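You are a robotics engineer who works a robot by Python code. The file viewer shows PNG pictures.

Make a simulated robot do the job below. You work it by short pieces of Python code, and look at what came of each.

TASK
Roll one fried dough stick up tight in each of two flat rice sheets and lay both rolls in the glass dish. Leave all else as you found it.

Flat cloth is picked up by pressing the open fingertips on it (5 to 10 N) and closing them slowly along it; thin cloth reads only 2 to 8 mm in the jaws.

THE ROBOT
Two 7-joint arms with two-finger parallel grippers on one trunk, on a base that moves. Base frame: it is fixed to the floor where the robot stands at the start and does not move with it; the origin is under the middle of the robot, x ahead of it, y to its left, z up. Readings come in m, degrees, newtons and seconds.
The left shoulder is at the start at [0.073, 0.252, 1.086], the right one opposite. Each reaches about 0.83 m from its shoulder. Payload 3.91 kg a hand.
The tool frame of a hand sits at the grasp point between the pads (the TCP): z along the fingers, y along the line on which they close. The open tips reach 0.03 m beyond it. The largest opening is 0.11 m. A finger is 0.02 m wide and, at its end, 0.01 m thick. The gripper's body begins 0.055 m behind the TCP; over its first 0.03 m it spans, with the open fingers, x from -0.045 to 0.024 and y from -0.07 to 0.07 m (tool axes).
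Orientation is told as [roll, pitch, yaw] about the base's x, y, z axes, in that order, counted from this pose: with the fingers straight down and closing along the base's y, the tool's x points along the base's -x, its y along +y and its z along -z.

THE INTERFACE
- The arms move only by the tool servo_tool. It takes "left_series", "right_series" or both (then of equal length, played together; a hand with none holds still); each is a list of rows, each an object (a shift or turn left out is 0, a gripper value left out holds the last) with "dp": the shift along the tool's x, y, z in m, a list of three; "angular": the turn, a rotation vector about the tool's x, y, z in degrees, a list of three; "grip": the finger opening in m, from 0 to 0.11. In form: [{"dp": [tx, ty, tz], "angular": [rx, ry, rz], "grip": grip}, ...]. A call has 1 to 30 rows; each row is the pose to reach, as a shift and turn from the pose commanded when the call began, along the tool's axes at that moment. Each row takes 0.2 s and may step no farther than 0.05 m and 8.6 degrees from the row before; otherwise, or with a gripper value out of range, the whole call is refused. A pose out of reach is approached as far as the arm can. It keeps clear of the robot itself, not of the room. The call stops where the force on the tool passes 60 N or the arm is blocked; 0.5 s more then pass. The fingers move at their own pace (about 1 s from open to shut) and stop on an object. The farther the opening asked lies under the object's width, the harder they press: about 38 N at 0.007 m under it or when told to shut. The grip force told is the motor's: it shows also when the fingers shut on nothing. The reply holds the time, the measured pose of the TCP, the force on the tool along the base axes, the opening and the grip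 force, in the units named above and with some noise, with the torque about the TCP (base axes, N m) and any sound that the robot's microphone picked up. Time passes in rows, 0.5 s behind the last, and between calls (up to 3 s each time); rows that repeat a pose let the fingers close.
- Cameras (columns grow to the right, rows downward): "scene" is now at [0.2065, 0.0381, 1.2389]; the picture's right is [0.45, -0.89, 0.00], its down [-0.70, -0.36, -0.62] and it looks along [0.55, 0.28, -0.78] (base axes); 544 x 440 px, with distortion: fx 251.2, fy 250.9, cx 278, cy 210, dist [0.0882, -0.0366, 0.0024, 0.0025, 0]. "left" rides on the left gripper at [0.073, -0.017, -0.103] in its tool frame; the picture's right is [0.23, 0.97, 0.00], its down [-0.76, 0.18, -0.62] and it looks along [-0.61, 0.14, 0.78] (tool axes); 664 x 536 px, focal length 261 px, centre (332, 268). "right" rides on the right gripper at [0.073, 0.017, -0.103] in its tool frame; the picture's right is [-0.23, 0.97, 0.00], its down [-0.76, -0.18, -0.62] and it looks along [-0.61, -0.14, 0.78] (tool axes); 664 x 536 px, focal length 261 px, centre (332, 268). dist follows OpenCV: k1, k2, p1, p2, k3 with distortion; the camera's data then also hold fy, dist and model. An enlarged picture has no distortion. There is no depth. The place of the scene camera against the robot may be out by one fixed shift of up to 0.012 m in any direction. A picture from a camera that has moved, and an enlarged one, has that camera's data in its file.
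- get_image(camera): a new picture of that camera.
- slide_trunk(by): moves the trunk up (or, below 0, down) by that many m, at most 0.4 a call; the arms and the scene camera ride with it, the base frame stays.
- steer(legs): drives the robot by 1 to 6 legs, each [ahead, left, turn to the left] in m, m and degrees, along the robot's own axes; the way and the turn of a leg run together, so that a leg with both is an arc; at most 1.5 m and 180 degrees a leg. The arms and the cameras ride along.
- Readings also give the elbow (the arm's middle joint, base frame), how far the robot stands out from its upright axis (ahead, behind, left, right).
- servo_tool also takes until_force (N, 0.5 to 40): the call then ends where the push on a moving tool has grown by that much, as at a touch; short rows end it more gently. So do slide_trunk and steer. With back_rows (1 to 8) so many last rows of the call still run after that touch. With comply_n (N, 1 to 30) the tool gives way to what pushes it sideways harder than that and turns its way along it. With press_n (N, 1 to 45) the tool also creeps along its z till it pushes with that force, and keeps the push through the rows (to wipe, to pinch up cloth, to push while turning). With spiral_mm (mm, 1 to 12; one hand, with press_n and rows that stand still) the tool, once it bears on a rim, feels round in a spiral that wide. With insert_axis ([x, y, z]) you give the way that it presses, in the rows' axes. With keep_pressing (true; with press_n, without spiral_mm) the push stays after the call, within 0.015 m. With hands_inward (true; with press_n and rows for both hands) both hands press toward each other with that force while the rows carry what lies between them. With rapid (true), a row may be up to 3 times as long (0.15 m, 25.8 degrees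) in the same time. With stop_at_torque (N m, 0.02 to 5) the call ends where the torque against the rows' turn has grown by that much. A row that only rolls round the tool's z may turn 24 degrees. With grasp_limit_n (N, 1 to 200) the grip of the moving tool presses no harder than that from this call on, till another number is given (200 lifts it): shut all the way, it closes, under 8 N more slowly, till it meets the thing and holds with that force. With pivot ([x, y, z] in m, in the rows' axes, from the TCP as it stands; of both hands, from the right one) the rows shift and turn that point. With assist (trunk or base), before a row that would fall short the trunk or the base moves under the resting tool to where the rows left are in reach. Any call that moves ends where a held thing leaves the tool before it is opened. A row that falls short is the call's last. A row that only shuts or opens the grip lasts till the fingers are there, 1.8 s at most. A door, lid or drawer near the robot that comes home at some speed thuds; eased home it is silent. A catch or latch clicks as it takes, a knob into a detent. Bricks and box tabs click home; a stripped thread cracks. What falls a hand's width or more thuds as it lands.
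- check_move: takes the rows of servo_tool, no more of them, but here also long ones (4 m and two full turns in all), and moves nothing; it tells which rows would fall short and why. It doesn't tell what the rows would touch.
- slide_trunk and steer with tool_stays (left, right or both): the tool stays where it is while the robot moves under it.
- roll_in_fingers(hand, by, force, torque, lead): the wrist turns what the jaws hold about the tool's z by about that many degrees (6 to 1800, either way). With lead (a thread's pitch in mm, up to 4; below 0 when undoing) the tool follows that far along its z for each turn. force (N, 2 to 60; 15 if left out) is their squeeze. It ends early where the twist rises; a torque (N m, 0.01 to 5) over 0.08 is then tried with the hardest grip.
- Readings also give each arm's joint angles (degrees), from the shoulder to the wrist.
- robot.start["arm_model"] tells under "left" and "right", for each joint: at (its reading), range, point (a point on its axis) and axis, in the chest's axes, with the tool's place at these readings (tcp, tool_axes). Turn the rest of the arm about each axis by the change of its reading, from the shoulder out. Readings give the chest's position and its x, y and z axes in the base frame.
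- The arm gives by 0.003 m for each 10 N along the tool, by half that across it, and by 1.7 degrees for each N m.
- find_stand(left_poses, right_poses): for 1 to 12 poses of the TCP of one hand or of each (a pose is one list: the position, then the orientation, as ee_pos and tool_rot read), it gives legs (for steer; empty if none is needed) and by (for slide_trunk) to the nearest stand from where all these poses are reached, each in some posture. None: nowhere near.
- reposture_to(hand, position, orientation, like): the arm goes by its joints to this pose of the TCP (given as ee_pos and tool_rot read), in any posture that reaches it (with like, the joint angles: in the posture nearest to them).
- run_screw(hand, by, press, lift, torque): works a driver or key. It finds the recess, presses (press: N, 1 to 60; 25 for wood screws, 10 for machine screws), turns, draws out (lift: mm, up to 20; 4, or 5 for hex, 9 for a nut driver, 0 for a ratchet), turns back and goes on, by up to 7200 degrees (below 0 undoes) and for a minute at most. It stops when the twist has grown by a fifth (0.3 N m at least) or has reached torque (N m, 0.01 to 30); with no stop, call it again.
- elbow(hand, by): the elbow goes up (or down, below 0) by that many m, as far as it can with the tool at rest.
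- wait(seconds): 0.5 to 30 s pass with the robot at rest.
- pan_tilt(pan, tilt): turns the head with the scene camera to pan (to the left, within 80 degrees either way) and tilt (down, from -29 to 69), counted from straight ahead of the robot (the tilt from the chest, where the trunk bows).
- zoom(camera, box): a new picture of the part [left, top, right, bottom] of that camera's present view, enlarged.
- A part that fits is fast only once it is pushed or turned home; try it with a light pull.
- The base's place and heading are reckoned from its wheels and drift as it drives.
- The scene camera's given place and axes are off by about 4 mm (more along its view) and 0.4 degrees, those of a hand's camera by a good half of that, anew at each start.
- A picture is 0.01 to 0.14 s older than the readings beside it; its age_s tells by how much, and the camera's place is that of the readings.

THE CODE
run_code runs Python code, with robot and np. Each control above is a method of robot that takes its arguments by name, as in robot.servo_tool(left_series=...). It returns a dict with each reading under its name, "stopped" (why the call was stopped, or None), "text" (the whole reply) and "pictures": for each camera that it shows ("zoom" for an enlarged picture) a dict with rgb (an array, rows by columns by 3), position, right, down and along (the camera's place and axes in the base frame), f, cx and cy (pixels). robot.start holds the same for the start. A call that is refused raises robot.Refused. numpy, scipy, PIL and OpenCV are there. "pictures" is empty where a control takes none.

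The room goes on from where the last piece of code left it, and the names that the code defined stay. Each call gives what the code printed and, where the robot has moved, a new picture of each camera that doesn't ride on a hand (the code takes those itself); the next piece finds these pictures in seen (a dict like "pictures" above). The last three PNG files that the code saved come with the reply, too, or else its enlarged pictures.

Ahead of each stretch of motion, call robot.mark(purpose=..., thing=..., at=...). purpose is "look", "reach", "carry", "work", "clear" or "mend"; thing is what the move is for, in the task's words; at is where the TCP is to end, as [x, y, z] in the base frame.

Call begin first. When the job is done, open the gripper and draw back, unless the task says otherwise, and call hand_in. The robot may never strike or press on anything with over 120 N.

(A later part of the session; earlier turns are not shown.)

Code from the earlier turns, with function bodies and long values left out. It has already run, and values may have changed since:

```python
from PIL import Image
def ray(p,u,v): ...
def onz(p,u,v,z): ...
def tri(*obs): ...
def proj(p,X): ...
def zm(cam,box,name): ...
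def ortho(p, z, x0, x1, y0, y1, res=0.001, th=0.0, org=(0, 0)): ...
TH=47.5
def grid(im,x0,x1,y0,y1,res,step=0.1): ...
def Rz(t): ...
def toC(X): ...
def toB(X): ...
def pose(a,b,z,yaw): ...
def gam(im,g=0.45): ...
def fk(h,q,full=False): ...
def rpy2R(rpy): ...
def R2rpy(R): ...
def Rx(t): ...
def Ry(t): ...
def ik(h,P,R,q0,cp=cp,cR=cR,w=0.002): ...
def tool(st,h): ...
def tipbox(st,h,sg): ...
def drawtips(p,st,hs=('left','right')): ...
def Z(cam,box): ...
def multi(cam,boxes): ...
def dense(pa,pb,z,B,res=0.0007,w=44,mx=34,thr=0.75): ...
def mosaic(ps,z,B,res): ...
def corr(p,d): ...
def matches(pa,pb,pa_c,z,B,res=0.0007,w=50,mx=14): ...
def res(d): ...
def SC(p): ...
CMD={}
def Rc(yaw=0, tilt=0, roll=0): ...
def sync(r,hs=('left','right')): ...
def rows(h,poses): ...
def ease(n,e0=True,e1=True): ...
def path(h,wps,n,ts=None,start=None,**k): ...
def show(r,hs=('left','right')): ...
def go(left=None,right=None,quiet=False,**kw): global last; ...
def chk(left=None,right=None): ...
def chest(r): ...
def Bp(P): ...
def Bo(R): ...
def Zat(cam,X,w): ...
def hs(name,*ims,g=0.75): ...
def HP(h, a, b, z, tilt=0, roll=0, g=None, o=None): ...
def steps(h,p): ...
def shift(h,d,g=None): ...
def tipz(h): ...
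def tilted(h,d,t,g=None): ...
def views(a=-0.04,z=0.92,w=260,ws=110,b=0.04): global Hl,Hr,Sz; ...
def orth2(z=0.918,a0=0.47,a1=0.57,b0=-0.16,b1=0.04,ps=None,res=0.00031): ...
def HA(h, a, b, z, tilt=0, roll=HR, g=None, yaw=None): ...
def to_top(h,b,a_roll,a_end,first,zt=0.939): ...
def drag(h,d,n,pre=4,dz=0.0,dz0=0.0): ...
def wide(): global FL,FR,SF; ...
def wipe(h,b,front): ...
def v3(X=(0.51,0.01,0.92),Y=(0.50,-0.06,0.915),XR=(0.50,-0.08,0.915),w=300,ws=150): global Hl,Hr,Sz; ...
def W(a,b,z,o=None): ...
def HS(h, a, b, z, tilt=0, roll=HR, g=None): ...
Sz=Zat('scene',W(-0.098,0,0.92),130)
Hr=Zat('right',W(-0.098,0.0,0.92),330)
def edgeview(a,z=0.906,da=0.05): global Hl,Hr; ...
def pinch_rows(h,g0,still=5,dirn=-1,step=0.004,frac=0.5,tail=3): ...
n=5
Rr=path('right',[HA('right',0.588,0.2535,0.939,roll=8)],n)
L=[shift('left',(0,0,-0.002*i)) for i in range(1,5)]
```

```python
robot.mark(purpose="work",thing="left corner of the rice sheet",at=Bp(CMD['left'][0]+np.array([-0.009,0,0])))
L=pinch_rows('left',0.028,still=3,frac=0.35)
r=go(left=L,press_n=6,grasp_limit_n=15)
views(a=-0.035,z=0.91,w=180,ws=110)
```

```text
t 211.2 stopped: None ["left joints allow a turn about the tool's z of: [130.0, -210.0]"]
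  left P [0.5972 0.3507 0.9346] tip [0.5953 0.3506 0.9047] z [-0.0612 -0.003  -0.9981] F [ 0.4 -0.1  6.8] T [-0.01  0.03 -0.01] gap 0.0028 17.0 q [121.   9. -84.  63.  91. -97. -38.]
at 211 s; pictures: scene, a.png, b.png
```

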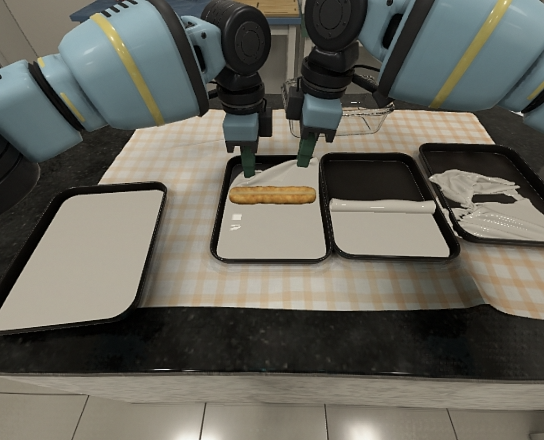

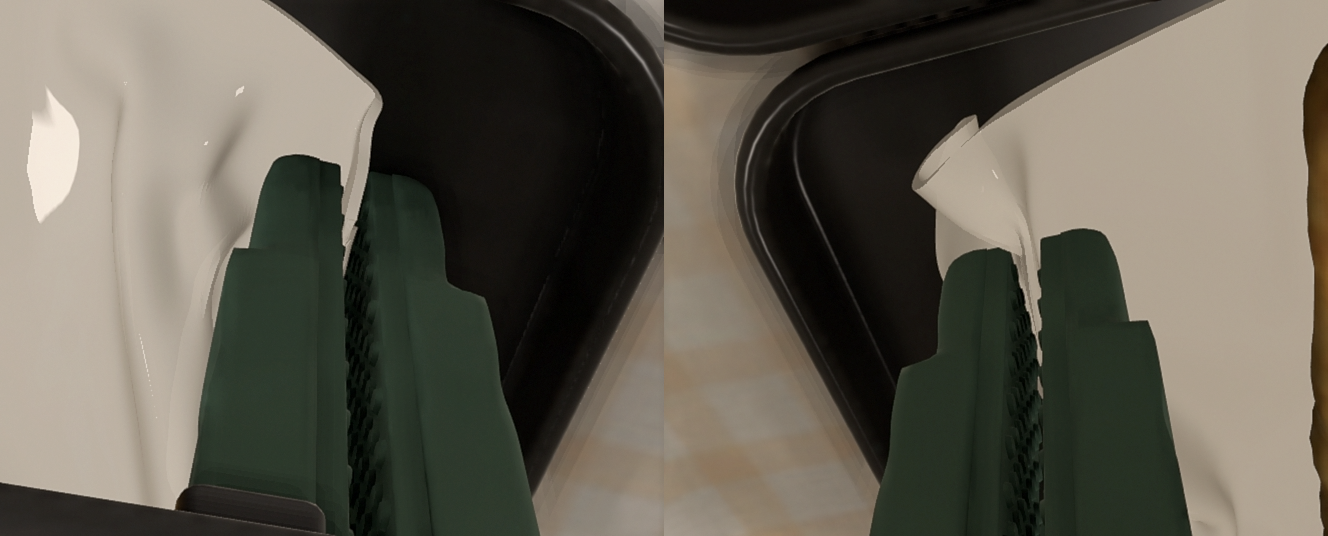

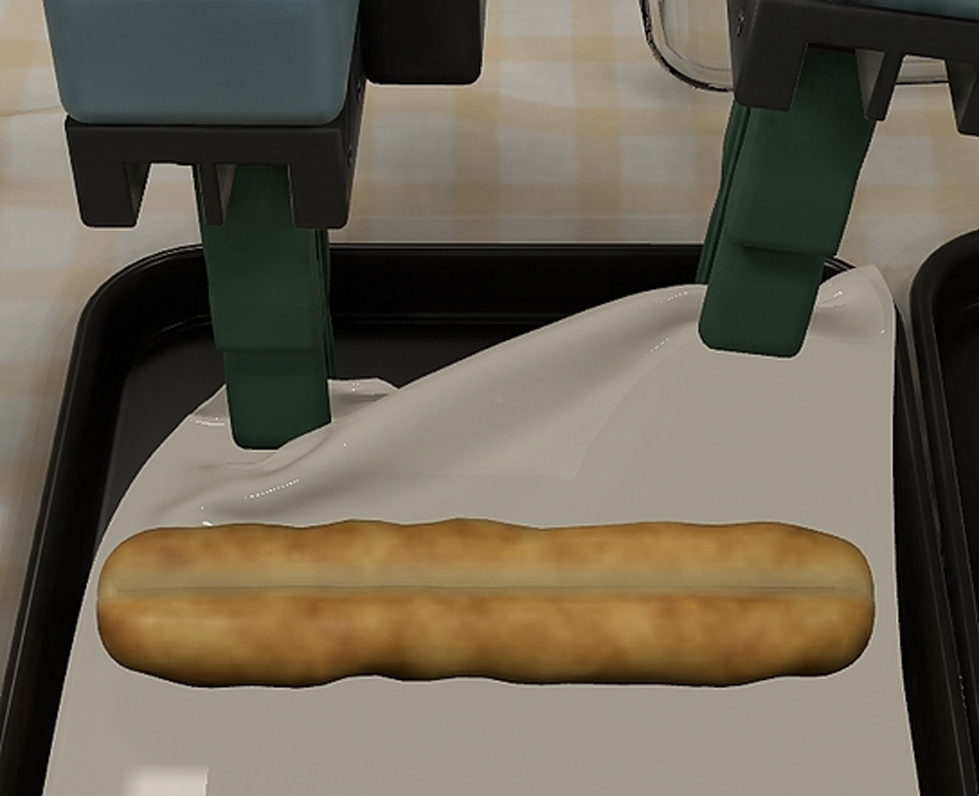

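```python
CMD['left']=(CMD['left'][0]-np.array([0,0,0.002]),CMD['left'][1],0.0)
robot.mark(purpose="mend",thing="right corner of the rice sheet",at=Bp(HA('right',0.598,0.2525,0.93)[0]))
n=7
L=path('left',[HA('left',0.597,0.354,0.914,tilt=2,roll=2),HA('left',0.603,0.368,0.924,tilt=0,roll=4)],n)
Rr=path('right',[HA('right',0.584,0.2535,0.926,roll=4),HA('right',0.577,0.2535,0.916,roll=0)],n)
R2=[HA('right',0.578,0.2535,0.916,roll=0,g=0.009),HA('right',0.578,0.2535,0.918,roll=0,g=0.009)]
R2+=path('right',[HA('right',0.581,0.2535,0.932,roll=0,g=0.009),HA('right',0.598,0.2525,0.934,roll=0,g=0.009)],6,start=R2[-1])
R2=[(P,R,0.009 if i<5 else 0.028) for i,(P,R,g) in enumerate(R2)]
Rr+=R2;L+=[L[-1]]*len(R2)
chk(left=L,right=Rr)
r=go(left=L,right=Rr)
views(a=-0.035,z=0.915,w=240,ws=110)
orth2(z=0.907,a0=0.51,a1=0.66,b0=0.22,b1=0.41,res=0.00031)
```

```text
every row is in reach
t 214.5 stopped: None ["left joints allow a turn about the tool's z of: [130.0, -210.0]", "right joints allow a turn about the tool's z of: [200.0, -130.0]"]
  left P [0.6033 0.3687 0.9523] tip [0.6032 0.3667 0.9224] z [-0.0035 -0.0662 -0.9978] F [ 0.2 -0.2 -0.6] T [-0.02  0.02 -0.04] gap 0.0028 17.3 q [122.  14. -82.  68.  90. -95. -37.]
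  right P [0.5983 0.2521 0.9623] tip [0.5982 0.2519 0.9323] z [-0.002  -0.0069 -1.    ] F [-0.  -0.8 -0.2] T [ 0.03 -0.    0.01] gap 0.0279 0.0 q [126.  12. -88.  67.  94. -96. -33.]
at 215 s; pictures: scene, a.png, b.png, o.png
```

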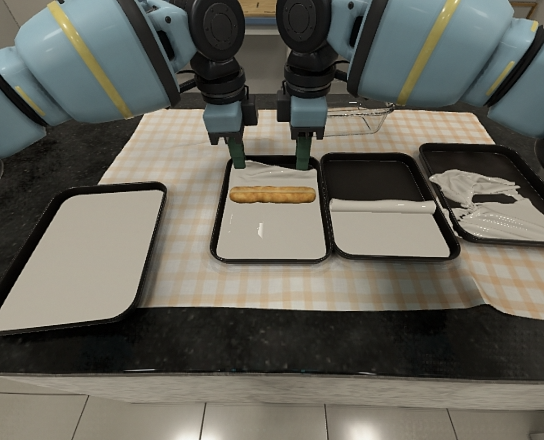

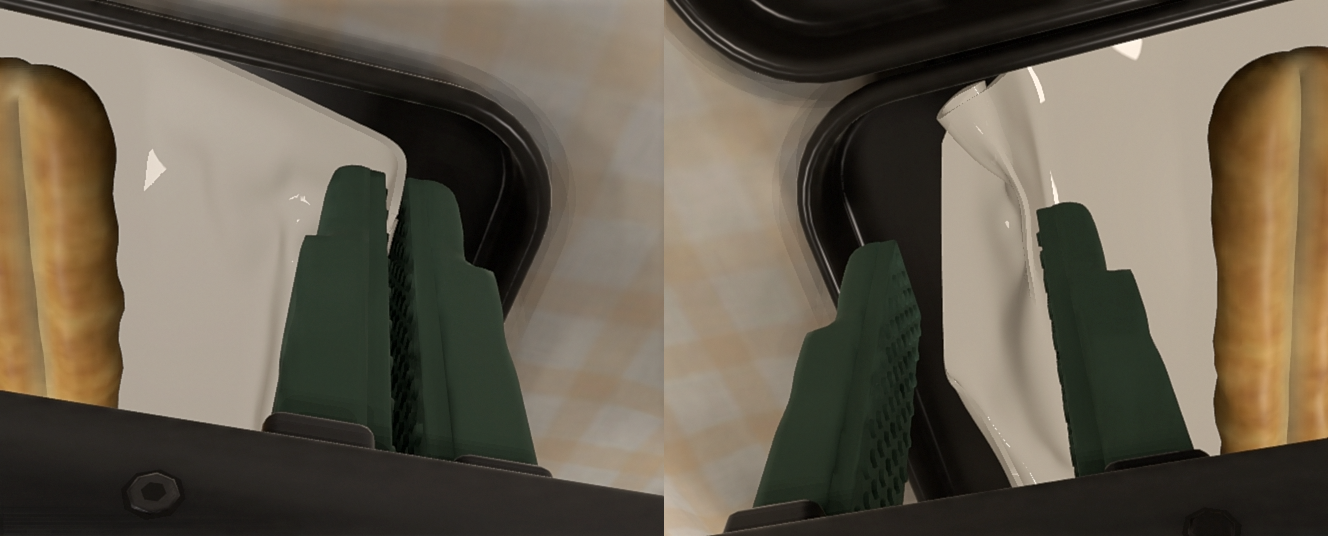

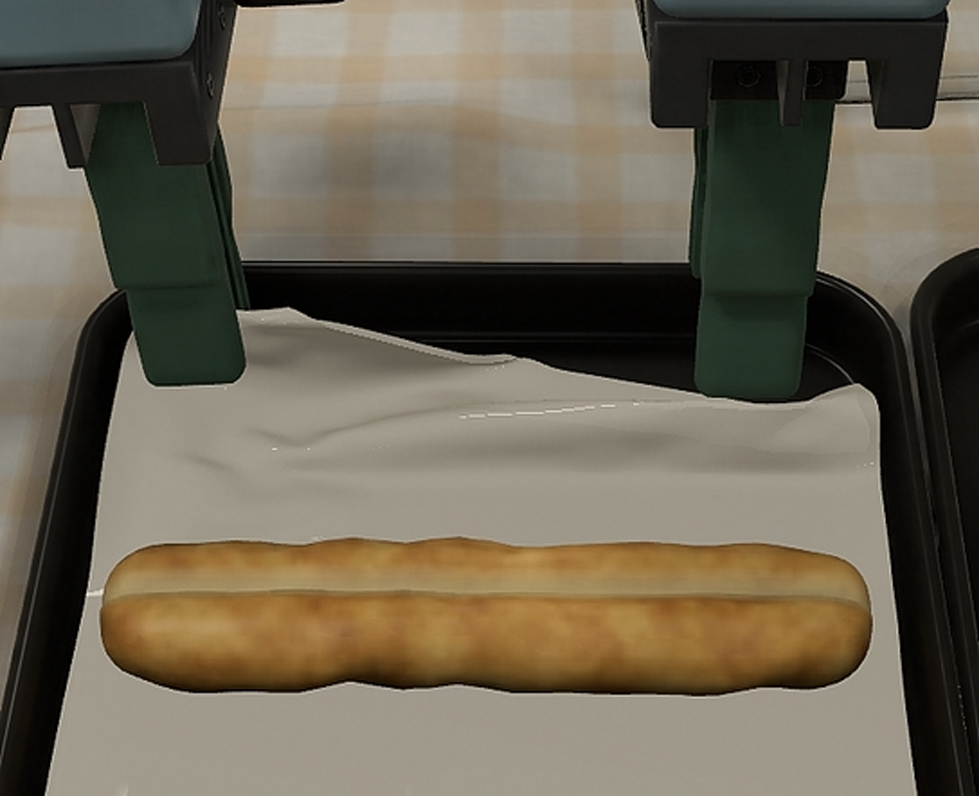

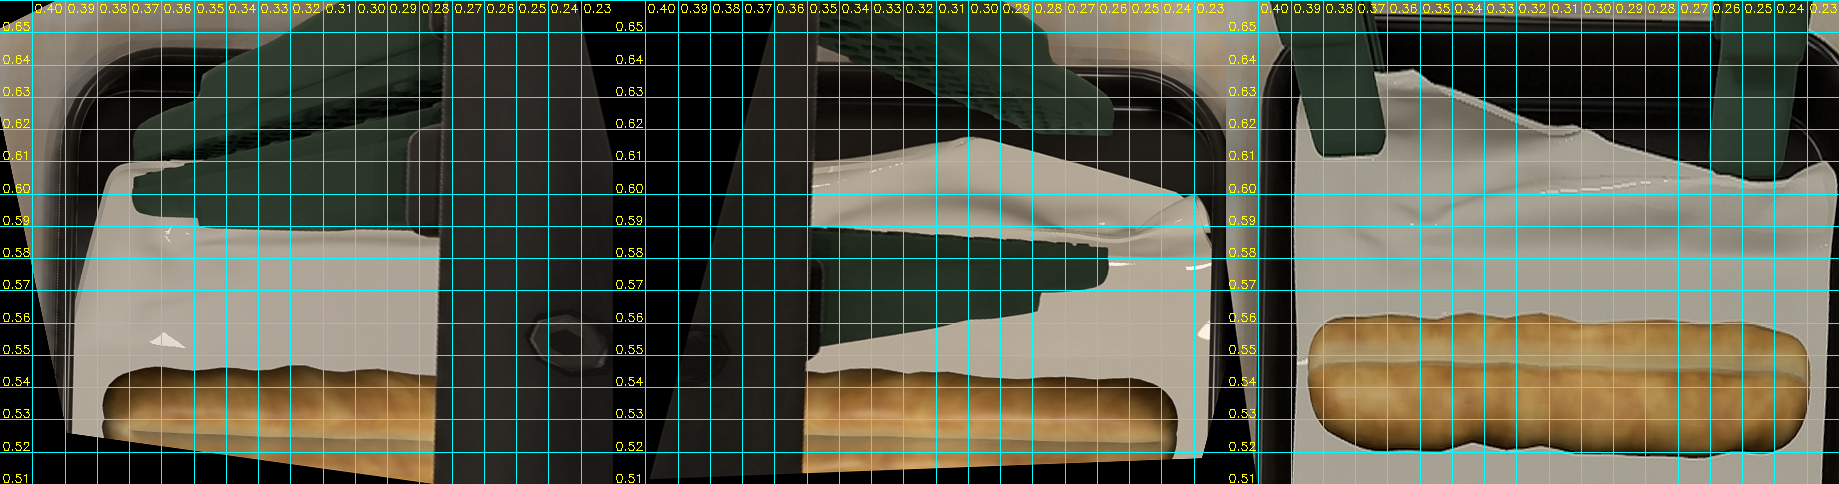

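```python
robot.mark(purpose="mend",thing="fold in the rice sheet",at=Bp(HA('right',0.586,0.253,0.906)[0]))
Rr=path('right',[HA('right',0.588,0.253,0.927,roll=0,g=0.012),HA('right',0.586,0.253,0.911,roll=0,g=0.012)],6)
Rr=[(P,R,0.012) for P,R,g in Rr]
r=go(right=Rr,quiet=True,grasp_limit_n=200)
r=go(right=[shift('right',(0,0,-0.002*i)) for i in range(1,4)],until_force=2.5)
views(a=-0.035,z=0.915,w=200,ws=110)
```

```text
t 217.5 stopped: stopped in row 3 (right hand): the force on the tool changed by as much as was asked; the commanded pose now lies on the row's line, as far along as the tool got ["right joints allow a turn about the tool's z of: [200.0, -140.0]", "stopped in row 3 (right hand): the force on the tool changed by as much as was asked; the commanded pose now lies on the row's line, as far along as the tool got"]
  right P [0.5859 0.2534 0.9353] tip [0.5858 0.2531 0.9053] z [-0.002  -0.0069 -1.    ] F [-0.4 -0.1  0.2] T [ 0.01 -0.01  0.01] gap 0.0118 0.1 q [124.  13. -89.  72.  92. -93. -30.]
at 218 s; pictures: scene, a.png, b.png
```

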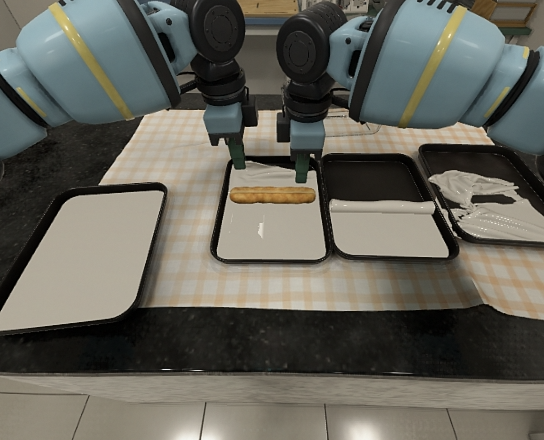

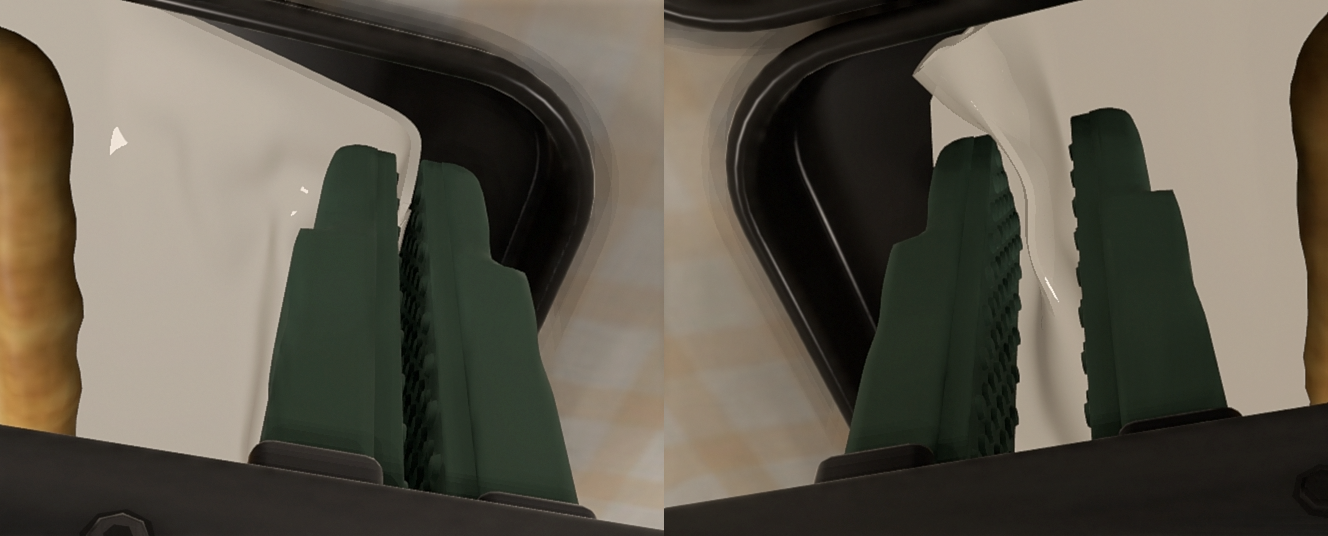

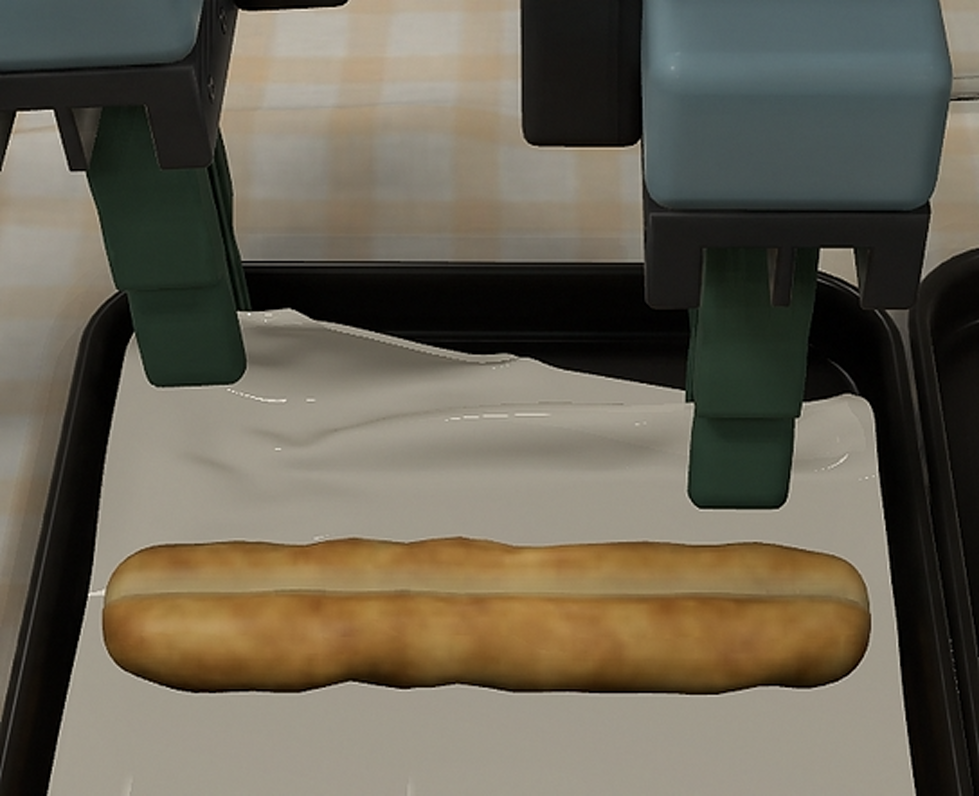

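```python
robot.mark(purpose="mend",thing="fold in the rice sheet",at=Bp(CMD['right'][0]))
P,R,_=CMD['right']
Rr=[(P,R,None)]*3+[(P,R,g) for g in (0.016,0.020,0.024,0.028,0.032,0.035)]+[(P,R,0.035)]
r=go(right=Rr,press_n=4)
views(a=-0.035,z=0.915,w=200,ws=110)
```

```text
t 219.9 stopped: None ["right joints allow a turn about the tool's z of: [200.0, -140.0]"]
  right P [0.5867 0.254  0.9355] tip [0.5866 0.2539 0.9055] z [-0.0053 -0.0033 -1.    ] F [-0.1 -1.3  4.1] T [ 0.01 -0.04  0.  ] gap 0.0352 0.0 q [124.  13. -89.  71.  92. -93. -30.]
at 220 s; pictures: scene, a.png, b.png
```

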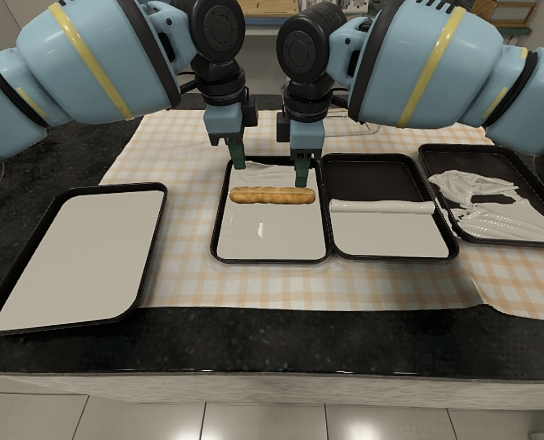

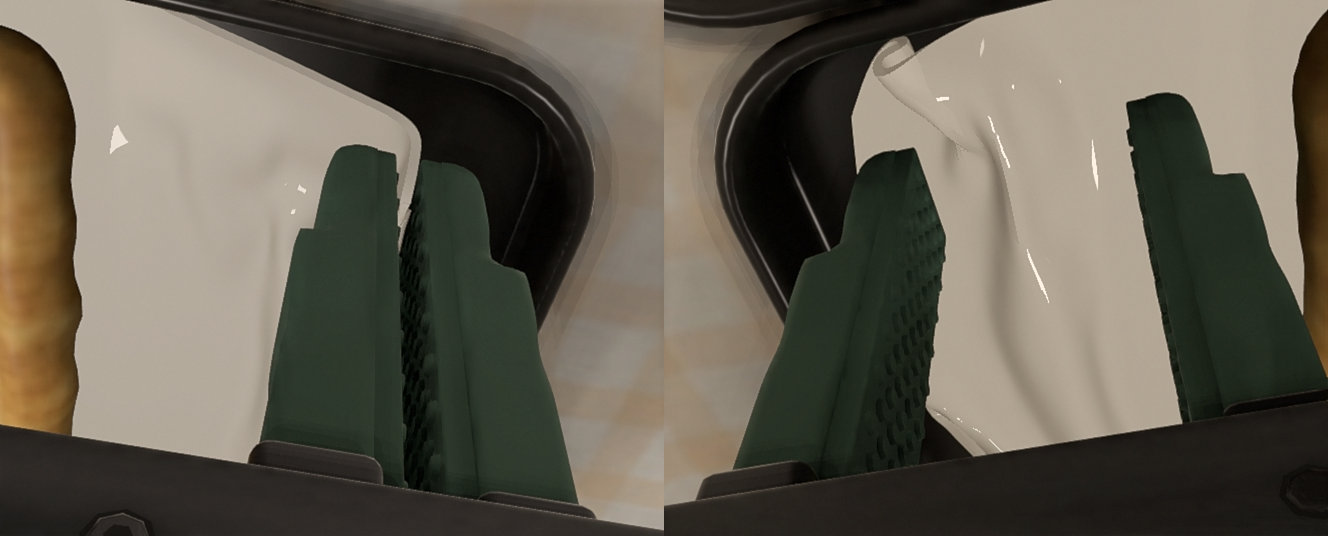

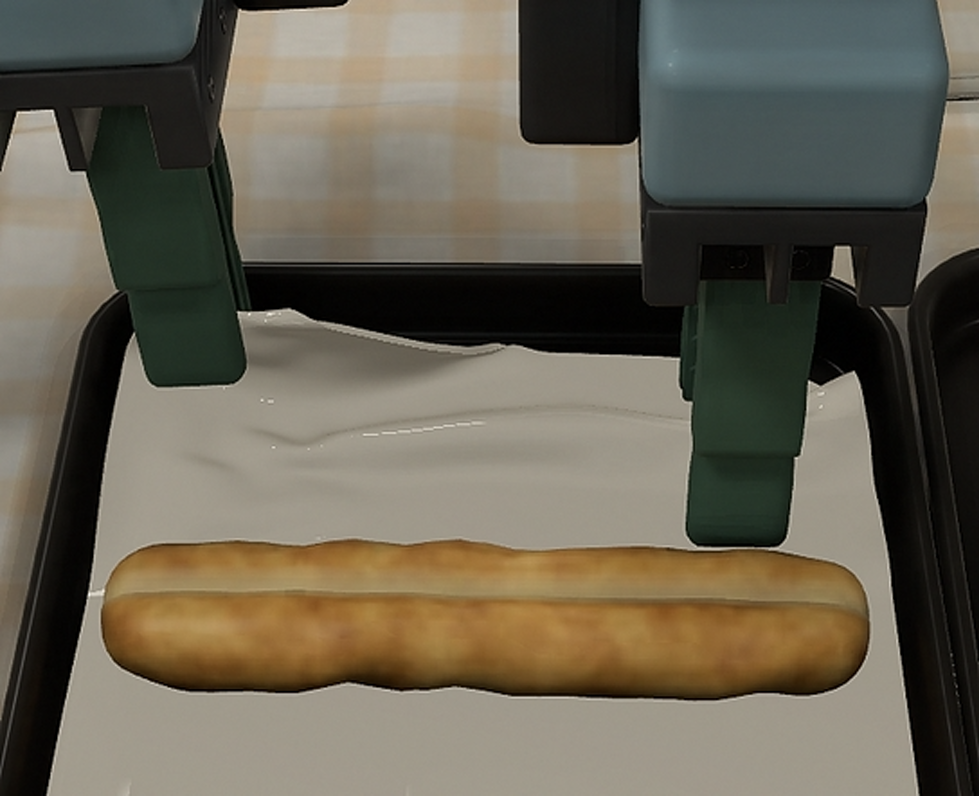

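```python
CMD['right']=(CMD['right'][0]-np.array([0,0,0.0012]),CMD['right'][1],0.035)
robot.mark(purpose="reach",thing="right corner of the rice sheet",at=Bp(HA('right',0.605,0.253,0.917)[0]))
Rr=path('right',[HA('right',0.588,0.2535,0.914,roll=0),HA('right',0.605,0.253,0.917,roll=0,tilt=3)],6)
Rr=[(P,R,None if i<2 else 0.026) for i,(P,R,g) in enumerate(Rr)]
r=go(right=Rr)
views(a=-0.025,z=0.91,w=200,ws=110)
B=(0.56,0.65,0.21,0.33)
Image.fromarray(np.hstack([grid(gam(ortho(p,0.906,*B,0.00015,TH),0.5),*B,0.00015,0.01) for p in (Hr,Sz)])).save('o.png')
```

```text
t 221.4 stopped: None ["right joints allow a turn about the tool's z of: [210.0, -130.0]"]
  right P [0.6075 0.2526 0.9452] tip [0.606  0.2526 0.9152] z [-0.0506 -0.0002 -0.9987] F [ 1.1 -0.   0. ] T [0. 0. 0.] gap 0.0262 0.2 q [124.   9. -88.  61.  94. -96. -37.]
at 221 s; pictures: scene, a.png, b.png, o.png
```

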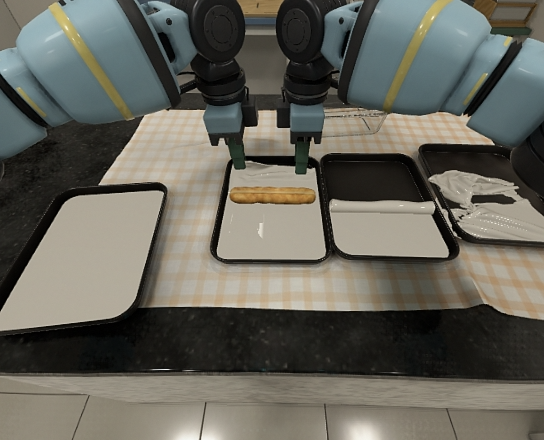

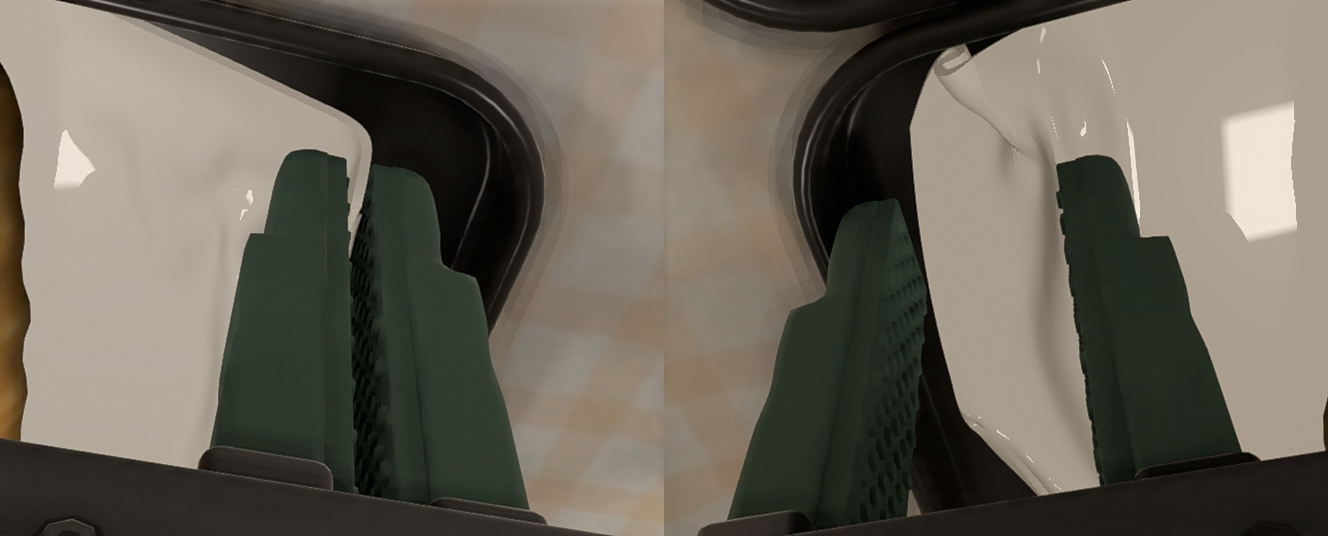

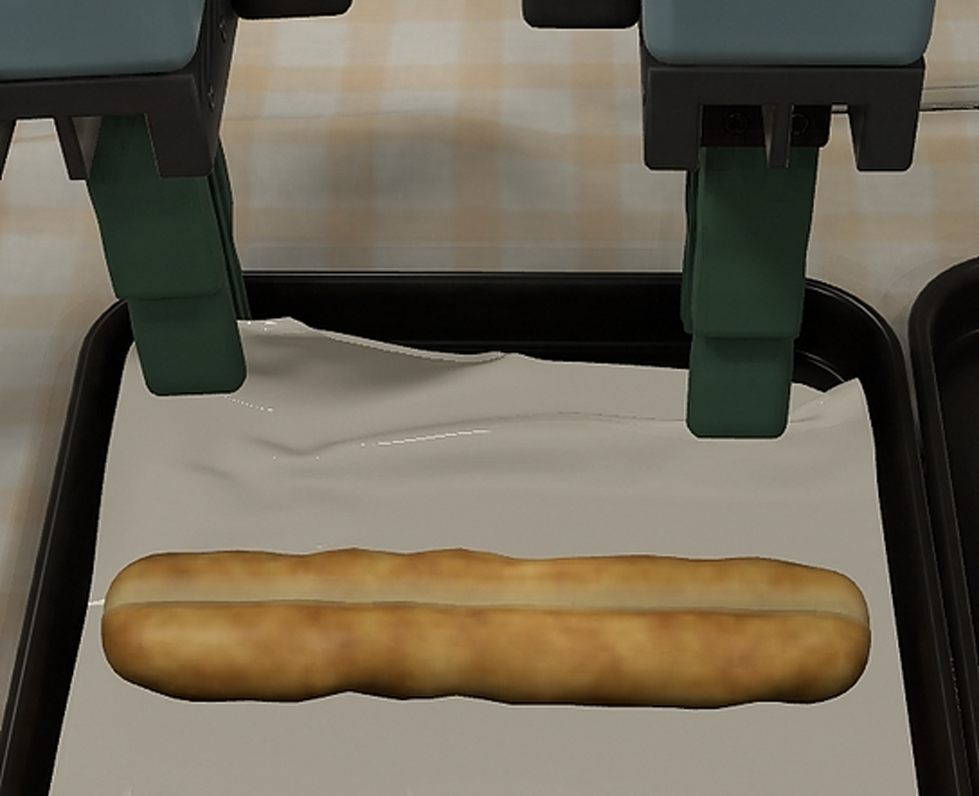

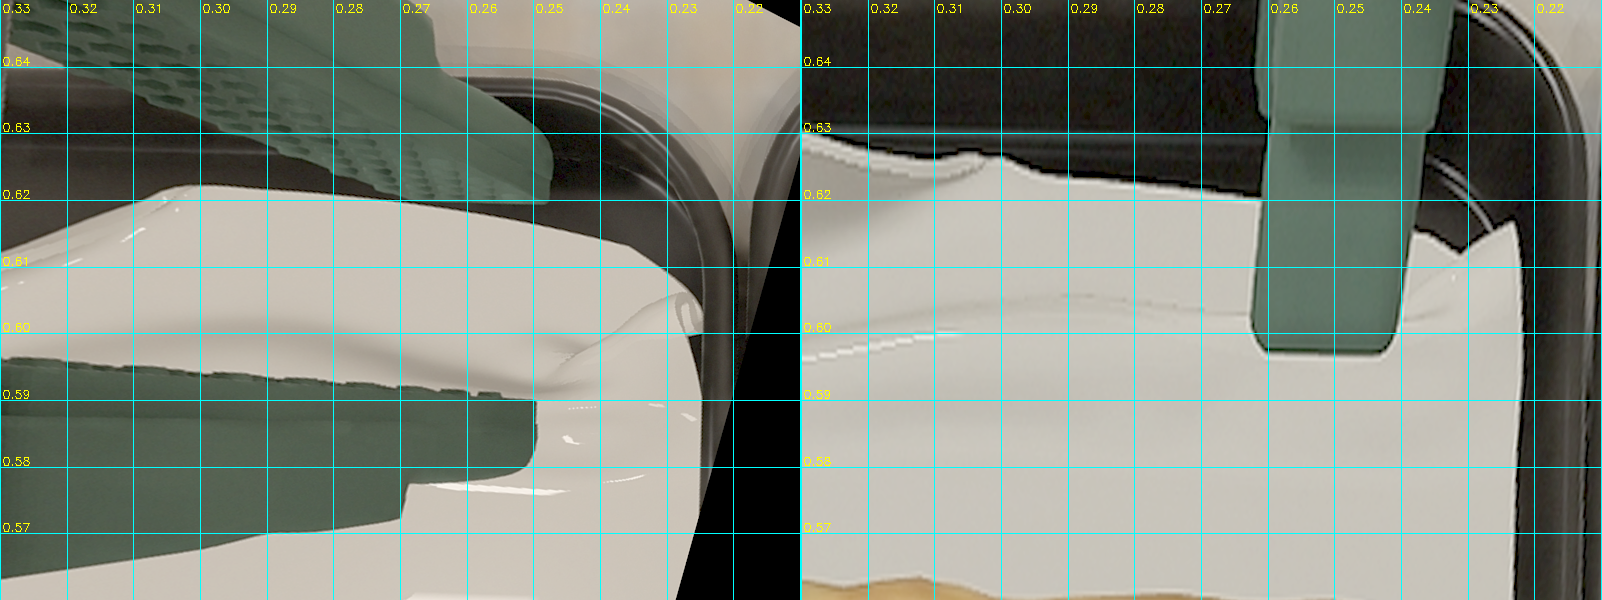

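```python
robot.mark(purpose="reach",thing="right corner of the rice sheet",at=Bp(HA('right',0.6055,0.251,0.905)[0]))
Rr=path('right',[HA('right',0.6055,0.251,0.910,roll=0,tilt=3,yaw=-4)],3)
Rr+=[(Rr[-1][0]+np.array([0,0,-0.002*i]),Rr[-1][1],None) for i in range(1,4)]
r=go(right=Rr,until_force=3)
views(a=-0.025,z=0.91,w=160,ws=110)
```

```text
t 223.3 stopped: stopped in row 6 (right hand): the force on the tool changed by as much as was asked; the commanded pose now lies on the row's line, as far along as the tool got ["right joints allow a turn about the tool's z of: [210.0, -130.0]", "stopped in row 6 (right hand): the force on the tool changed by as much as was asked; the commanded pose now lies on the row's line, as far along as the tool got"]
  right P [0.6068 0.25   0.9359] tip [0.6052 0.25   0.9059] z [-0.0525  0.0001 -0.9986] F [0.5 0.3 1.2] T [-0.02  0.04  0.  ] gap 0.0262 0.0 q [123.  10. -88.  61.  93. -95. -35.]
at 223 s; pictures: scene, a.png, b.png
```

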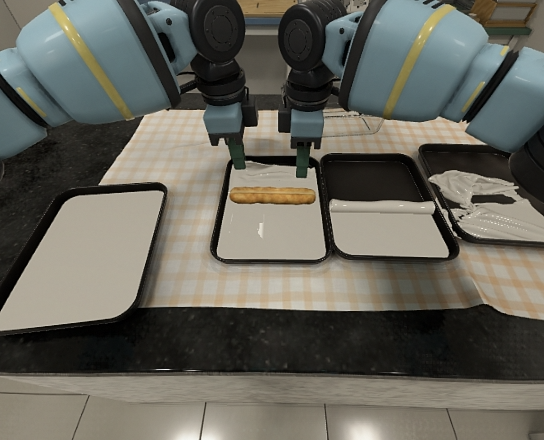

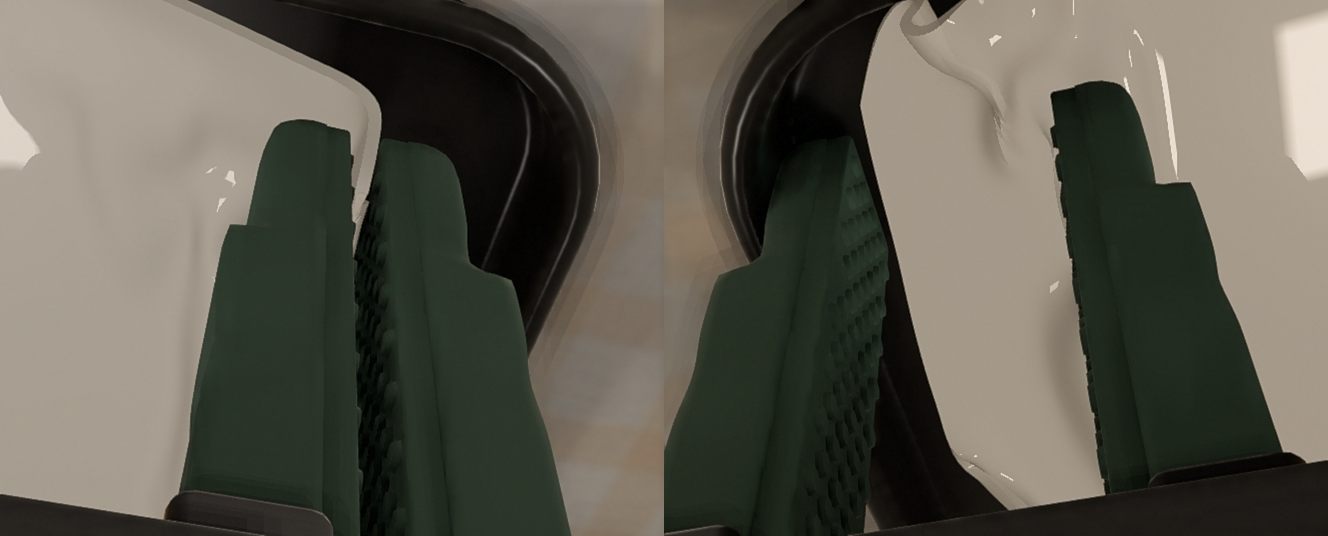

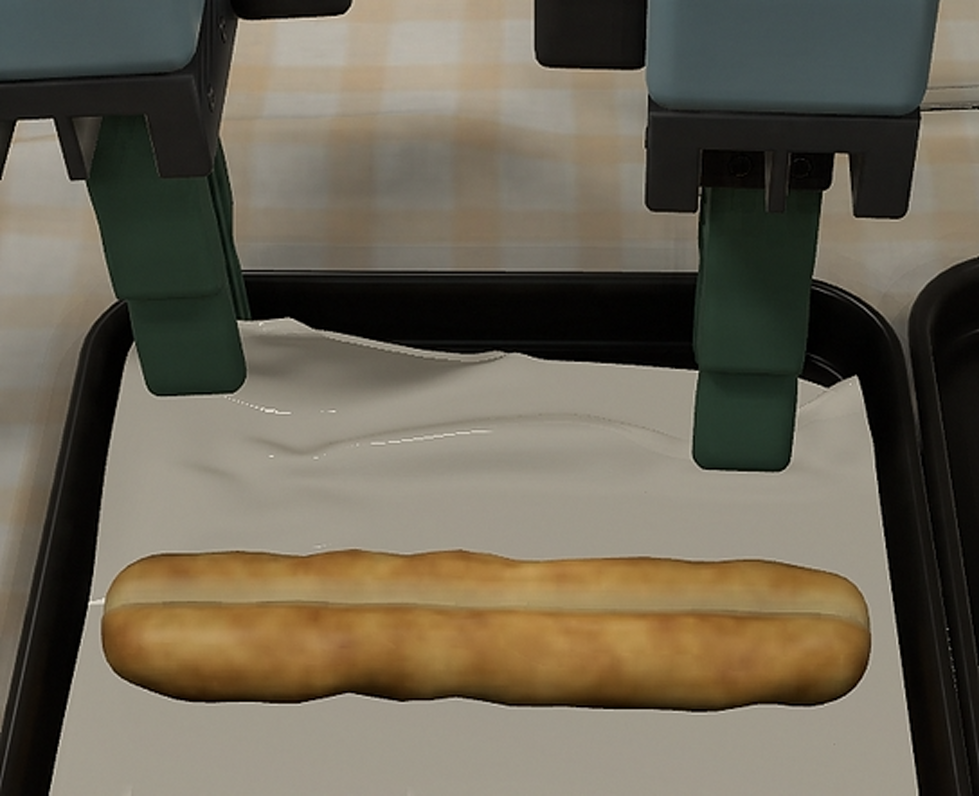

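```python
robot.mark(purpose="work",thing="right corner of the rice sheet",at=Bp(CMD['right'][0]+np.array([-0.006,0,0])))
Rr=pinch_rows('right',0.026,still=4,frac=0.25)
r=go(right=Rr,press_n=6,grasp_limit_n=15)
views(a=-0.035,z=0.91,w=180,ws=110)
```

```text
t 226.4 stopped: None ["right joints allow a turn about the tool's z of: [200.0, -130.0]"]
  right P [0.6015 0.2515 0.9359] tip [0.5999 0.2517 0.9059] z [-0.0522  0.0037 -0.9986] F [-0.4 -0.4  7.3] T [0.05 0.03 0.01] gap 0.0023 15.7 q [123.  11. -88.  63.  93. -95. -33.]
at 226 s; pictures: scene, a.png, b.png
```

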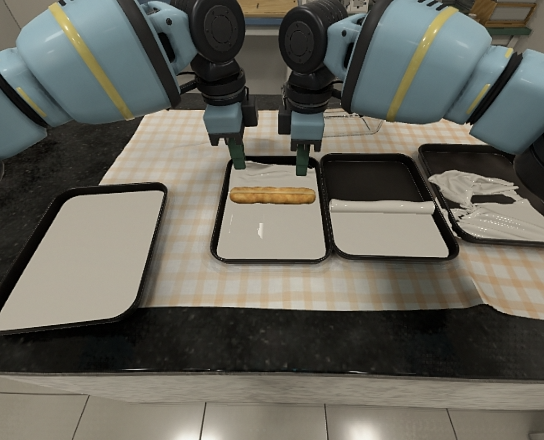

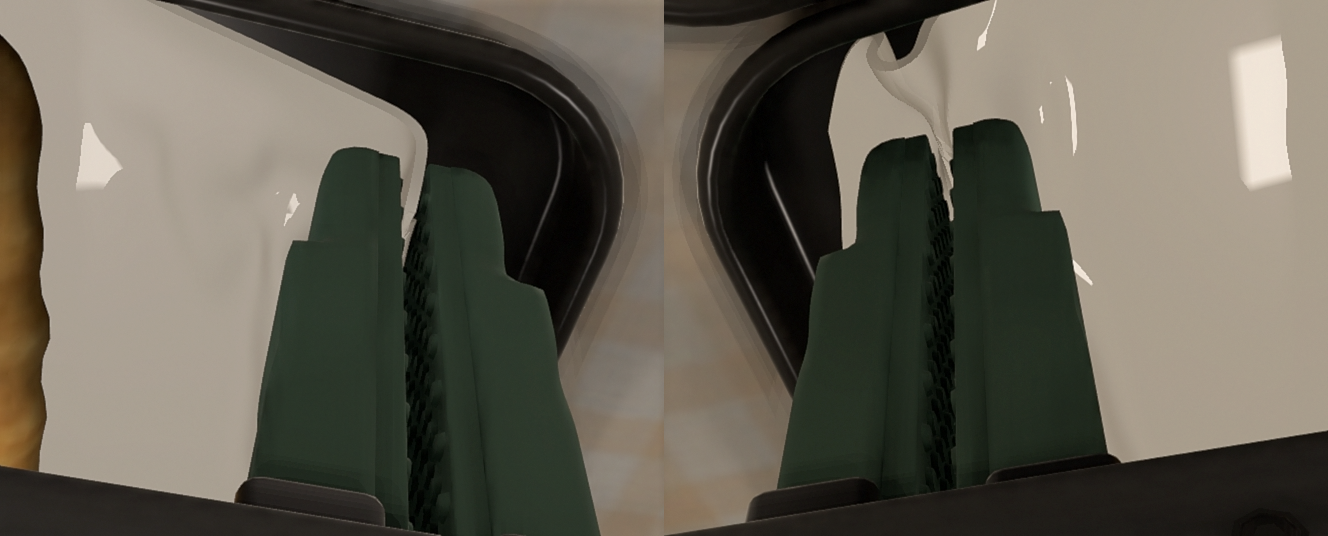

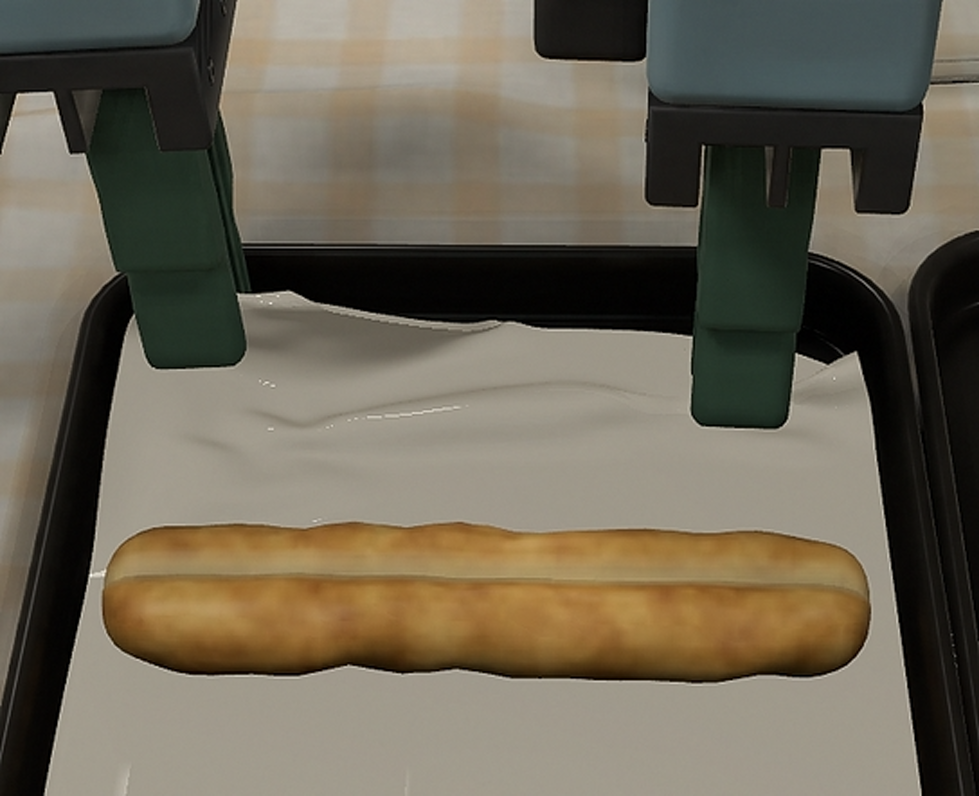

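```python
CMD['right']=(CMD['right'][0]-np.array([0,0,0.002]),CMD['right'][1],0.0)
robot.mark(purpose="work",thing="rice sheet",at=Bp(HA('right',0.614,0.2505,0.927)[0]))
n=10
L=path('left',[HA('left',0.606,0.370,0.927,roll=3),HA('left',0.622,0.372,0.928,roll=2)],n)
Rr=path('right',[HA('right',0.599,0.251,0.922,roll=1,tilt=1),HA('right',0.614,0.2505,0.928,roll=2)],n)
chk(left=L,right=Rr)
r=go(left=L,right=Rr)
views(a=-0.07,z=0.91,w=420,ws=190)
orth2(z=0.906,a0=0.38,a1=0.67,b0=0.19,b1=0.43,res=0.0004)
```

```text
every row is in reach
t 228.6 stopped: None ["left joints allow a turn about the tool's z of: [130.0, -210.0]", "right joints allow a turn about the tool's z of: [210.0, -130.0]"]
  left P [0.6214 0.3719 0.9564] tip [0.6215 0.3709 0.9264] z [ 0.0027 -0.0332 -0.9994] F [-0.4 -0.1  0.2] T [-0.01  0.07  0.  ] gap 0.0028 17.0 q [122.  11. -83.  61.  89. -96. -41.]
  right P [0.6124 0.2494 0.9567] tip [0.6123 0.2504 0.9267] z [-0.0025  0.0315 -0.9995] F [-0.8  0.2 -0.4] T [ 0.04 -0.01  0.  ] gap 0.0023 16.4 q [124.  11. -86.  63.  92. -95. -36.]
at 229 s; pictures: scene, a.png, b.png, o.png
```

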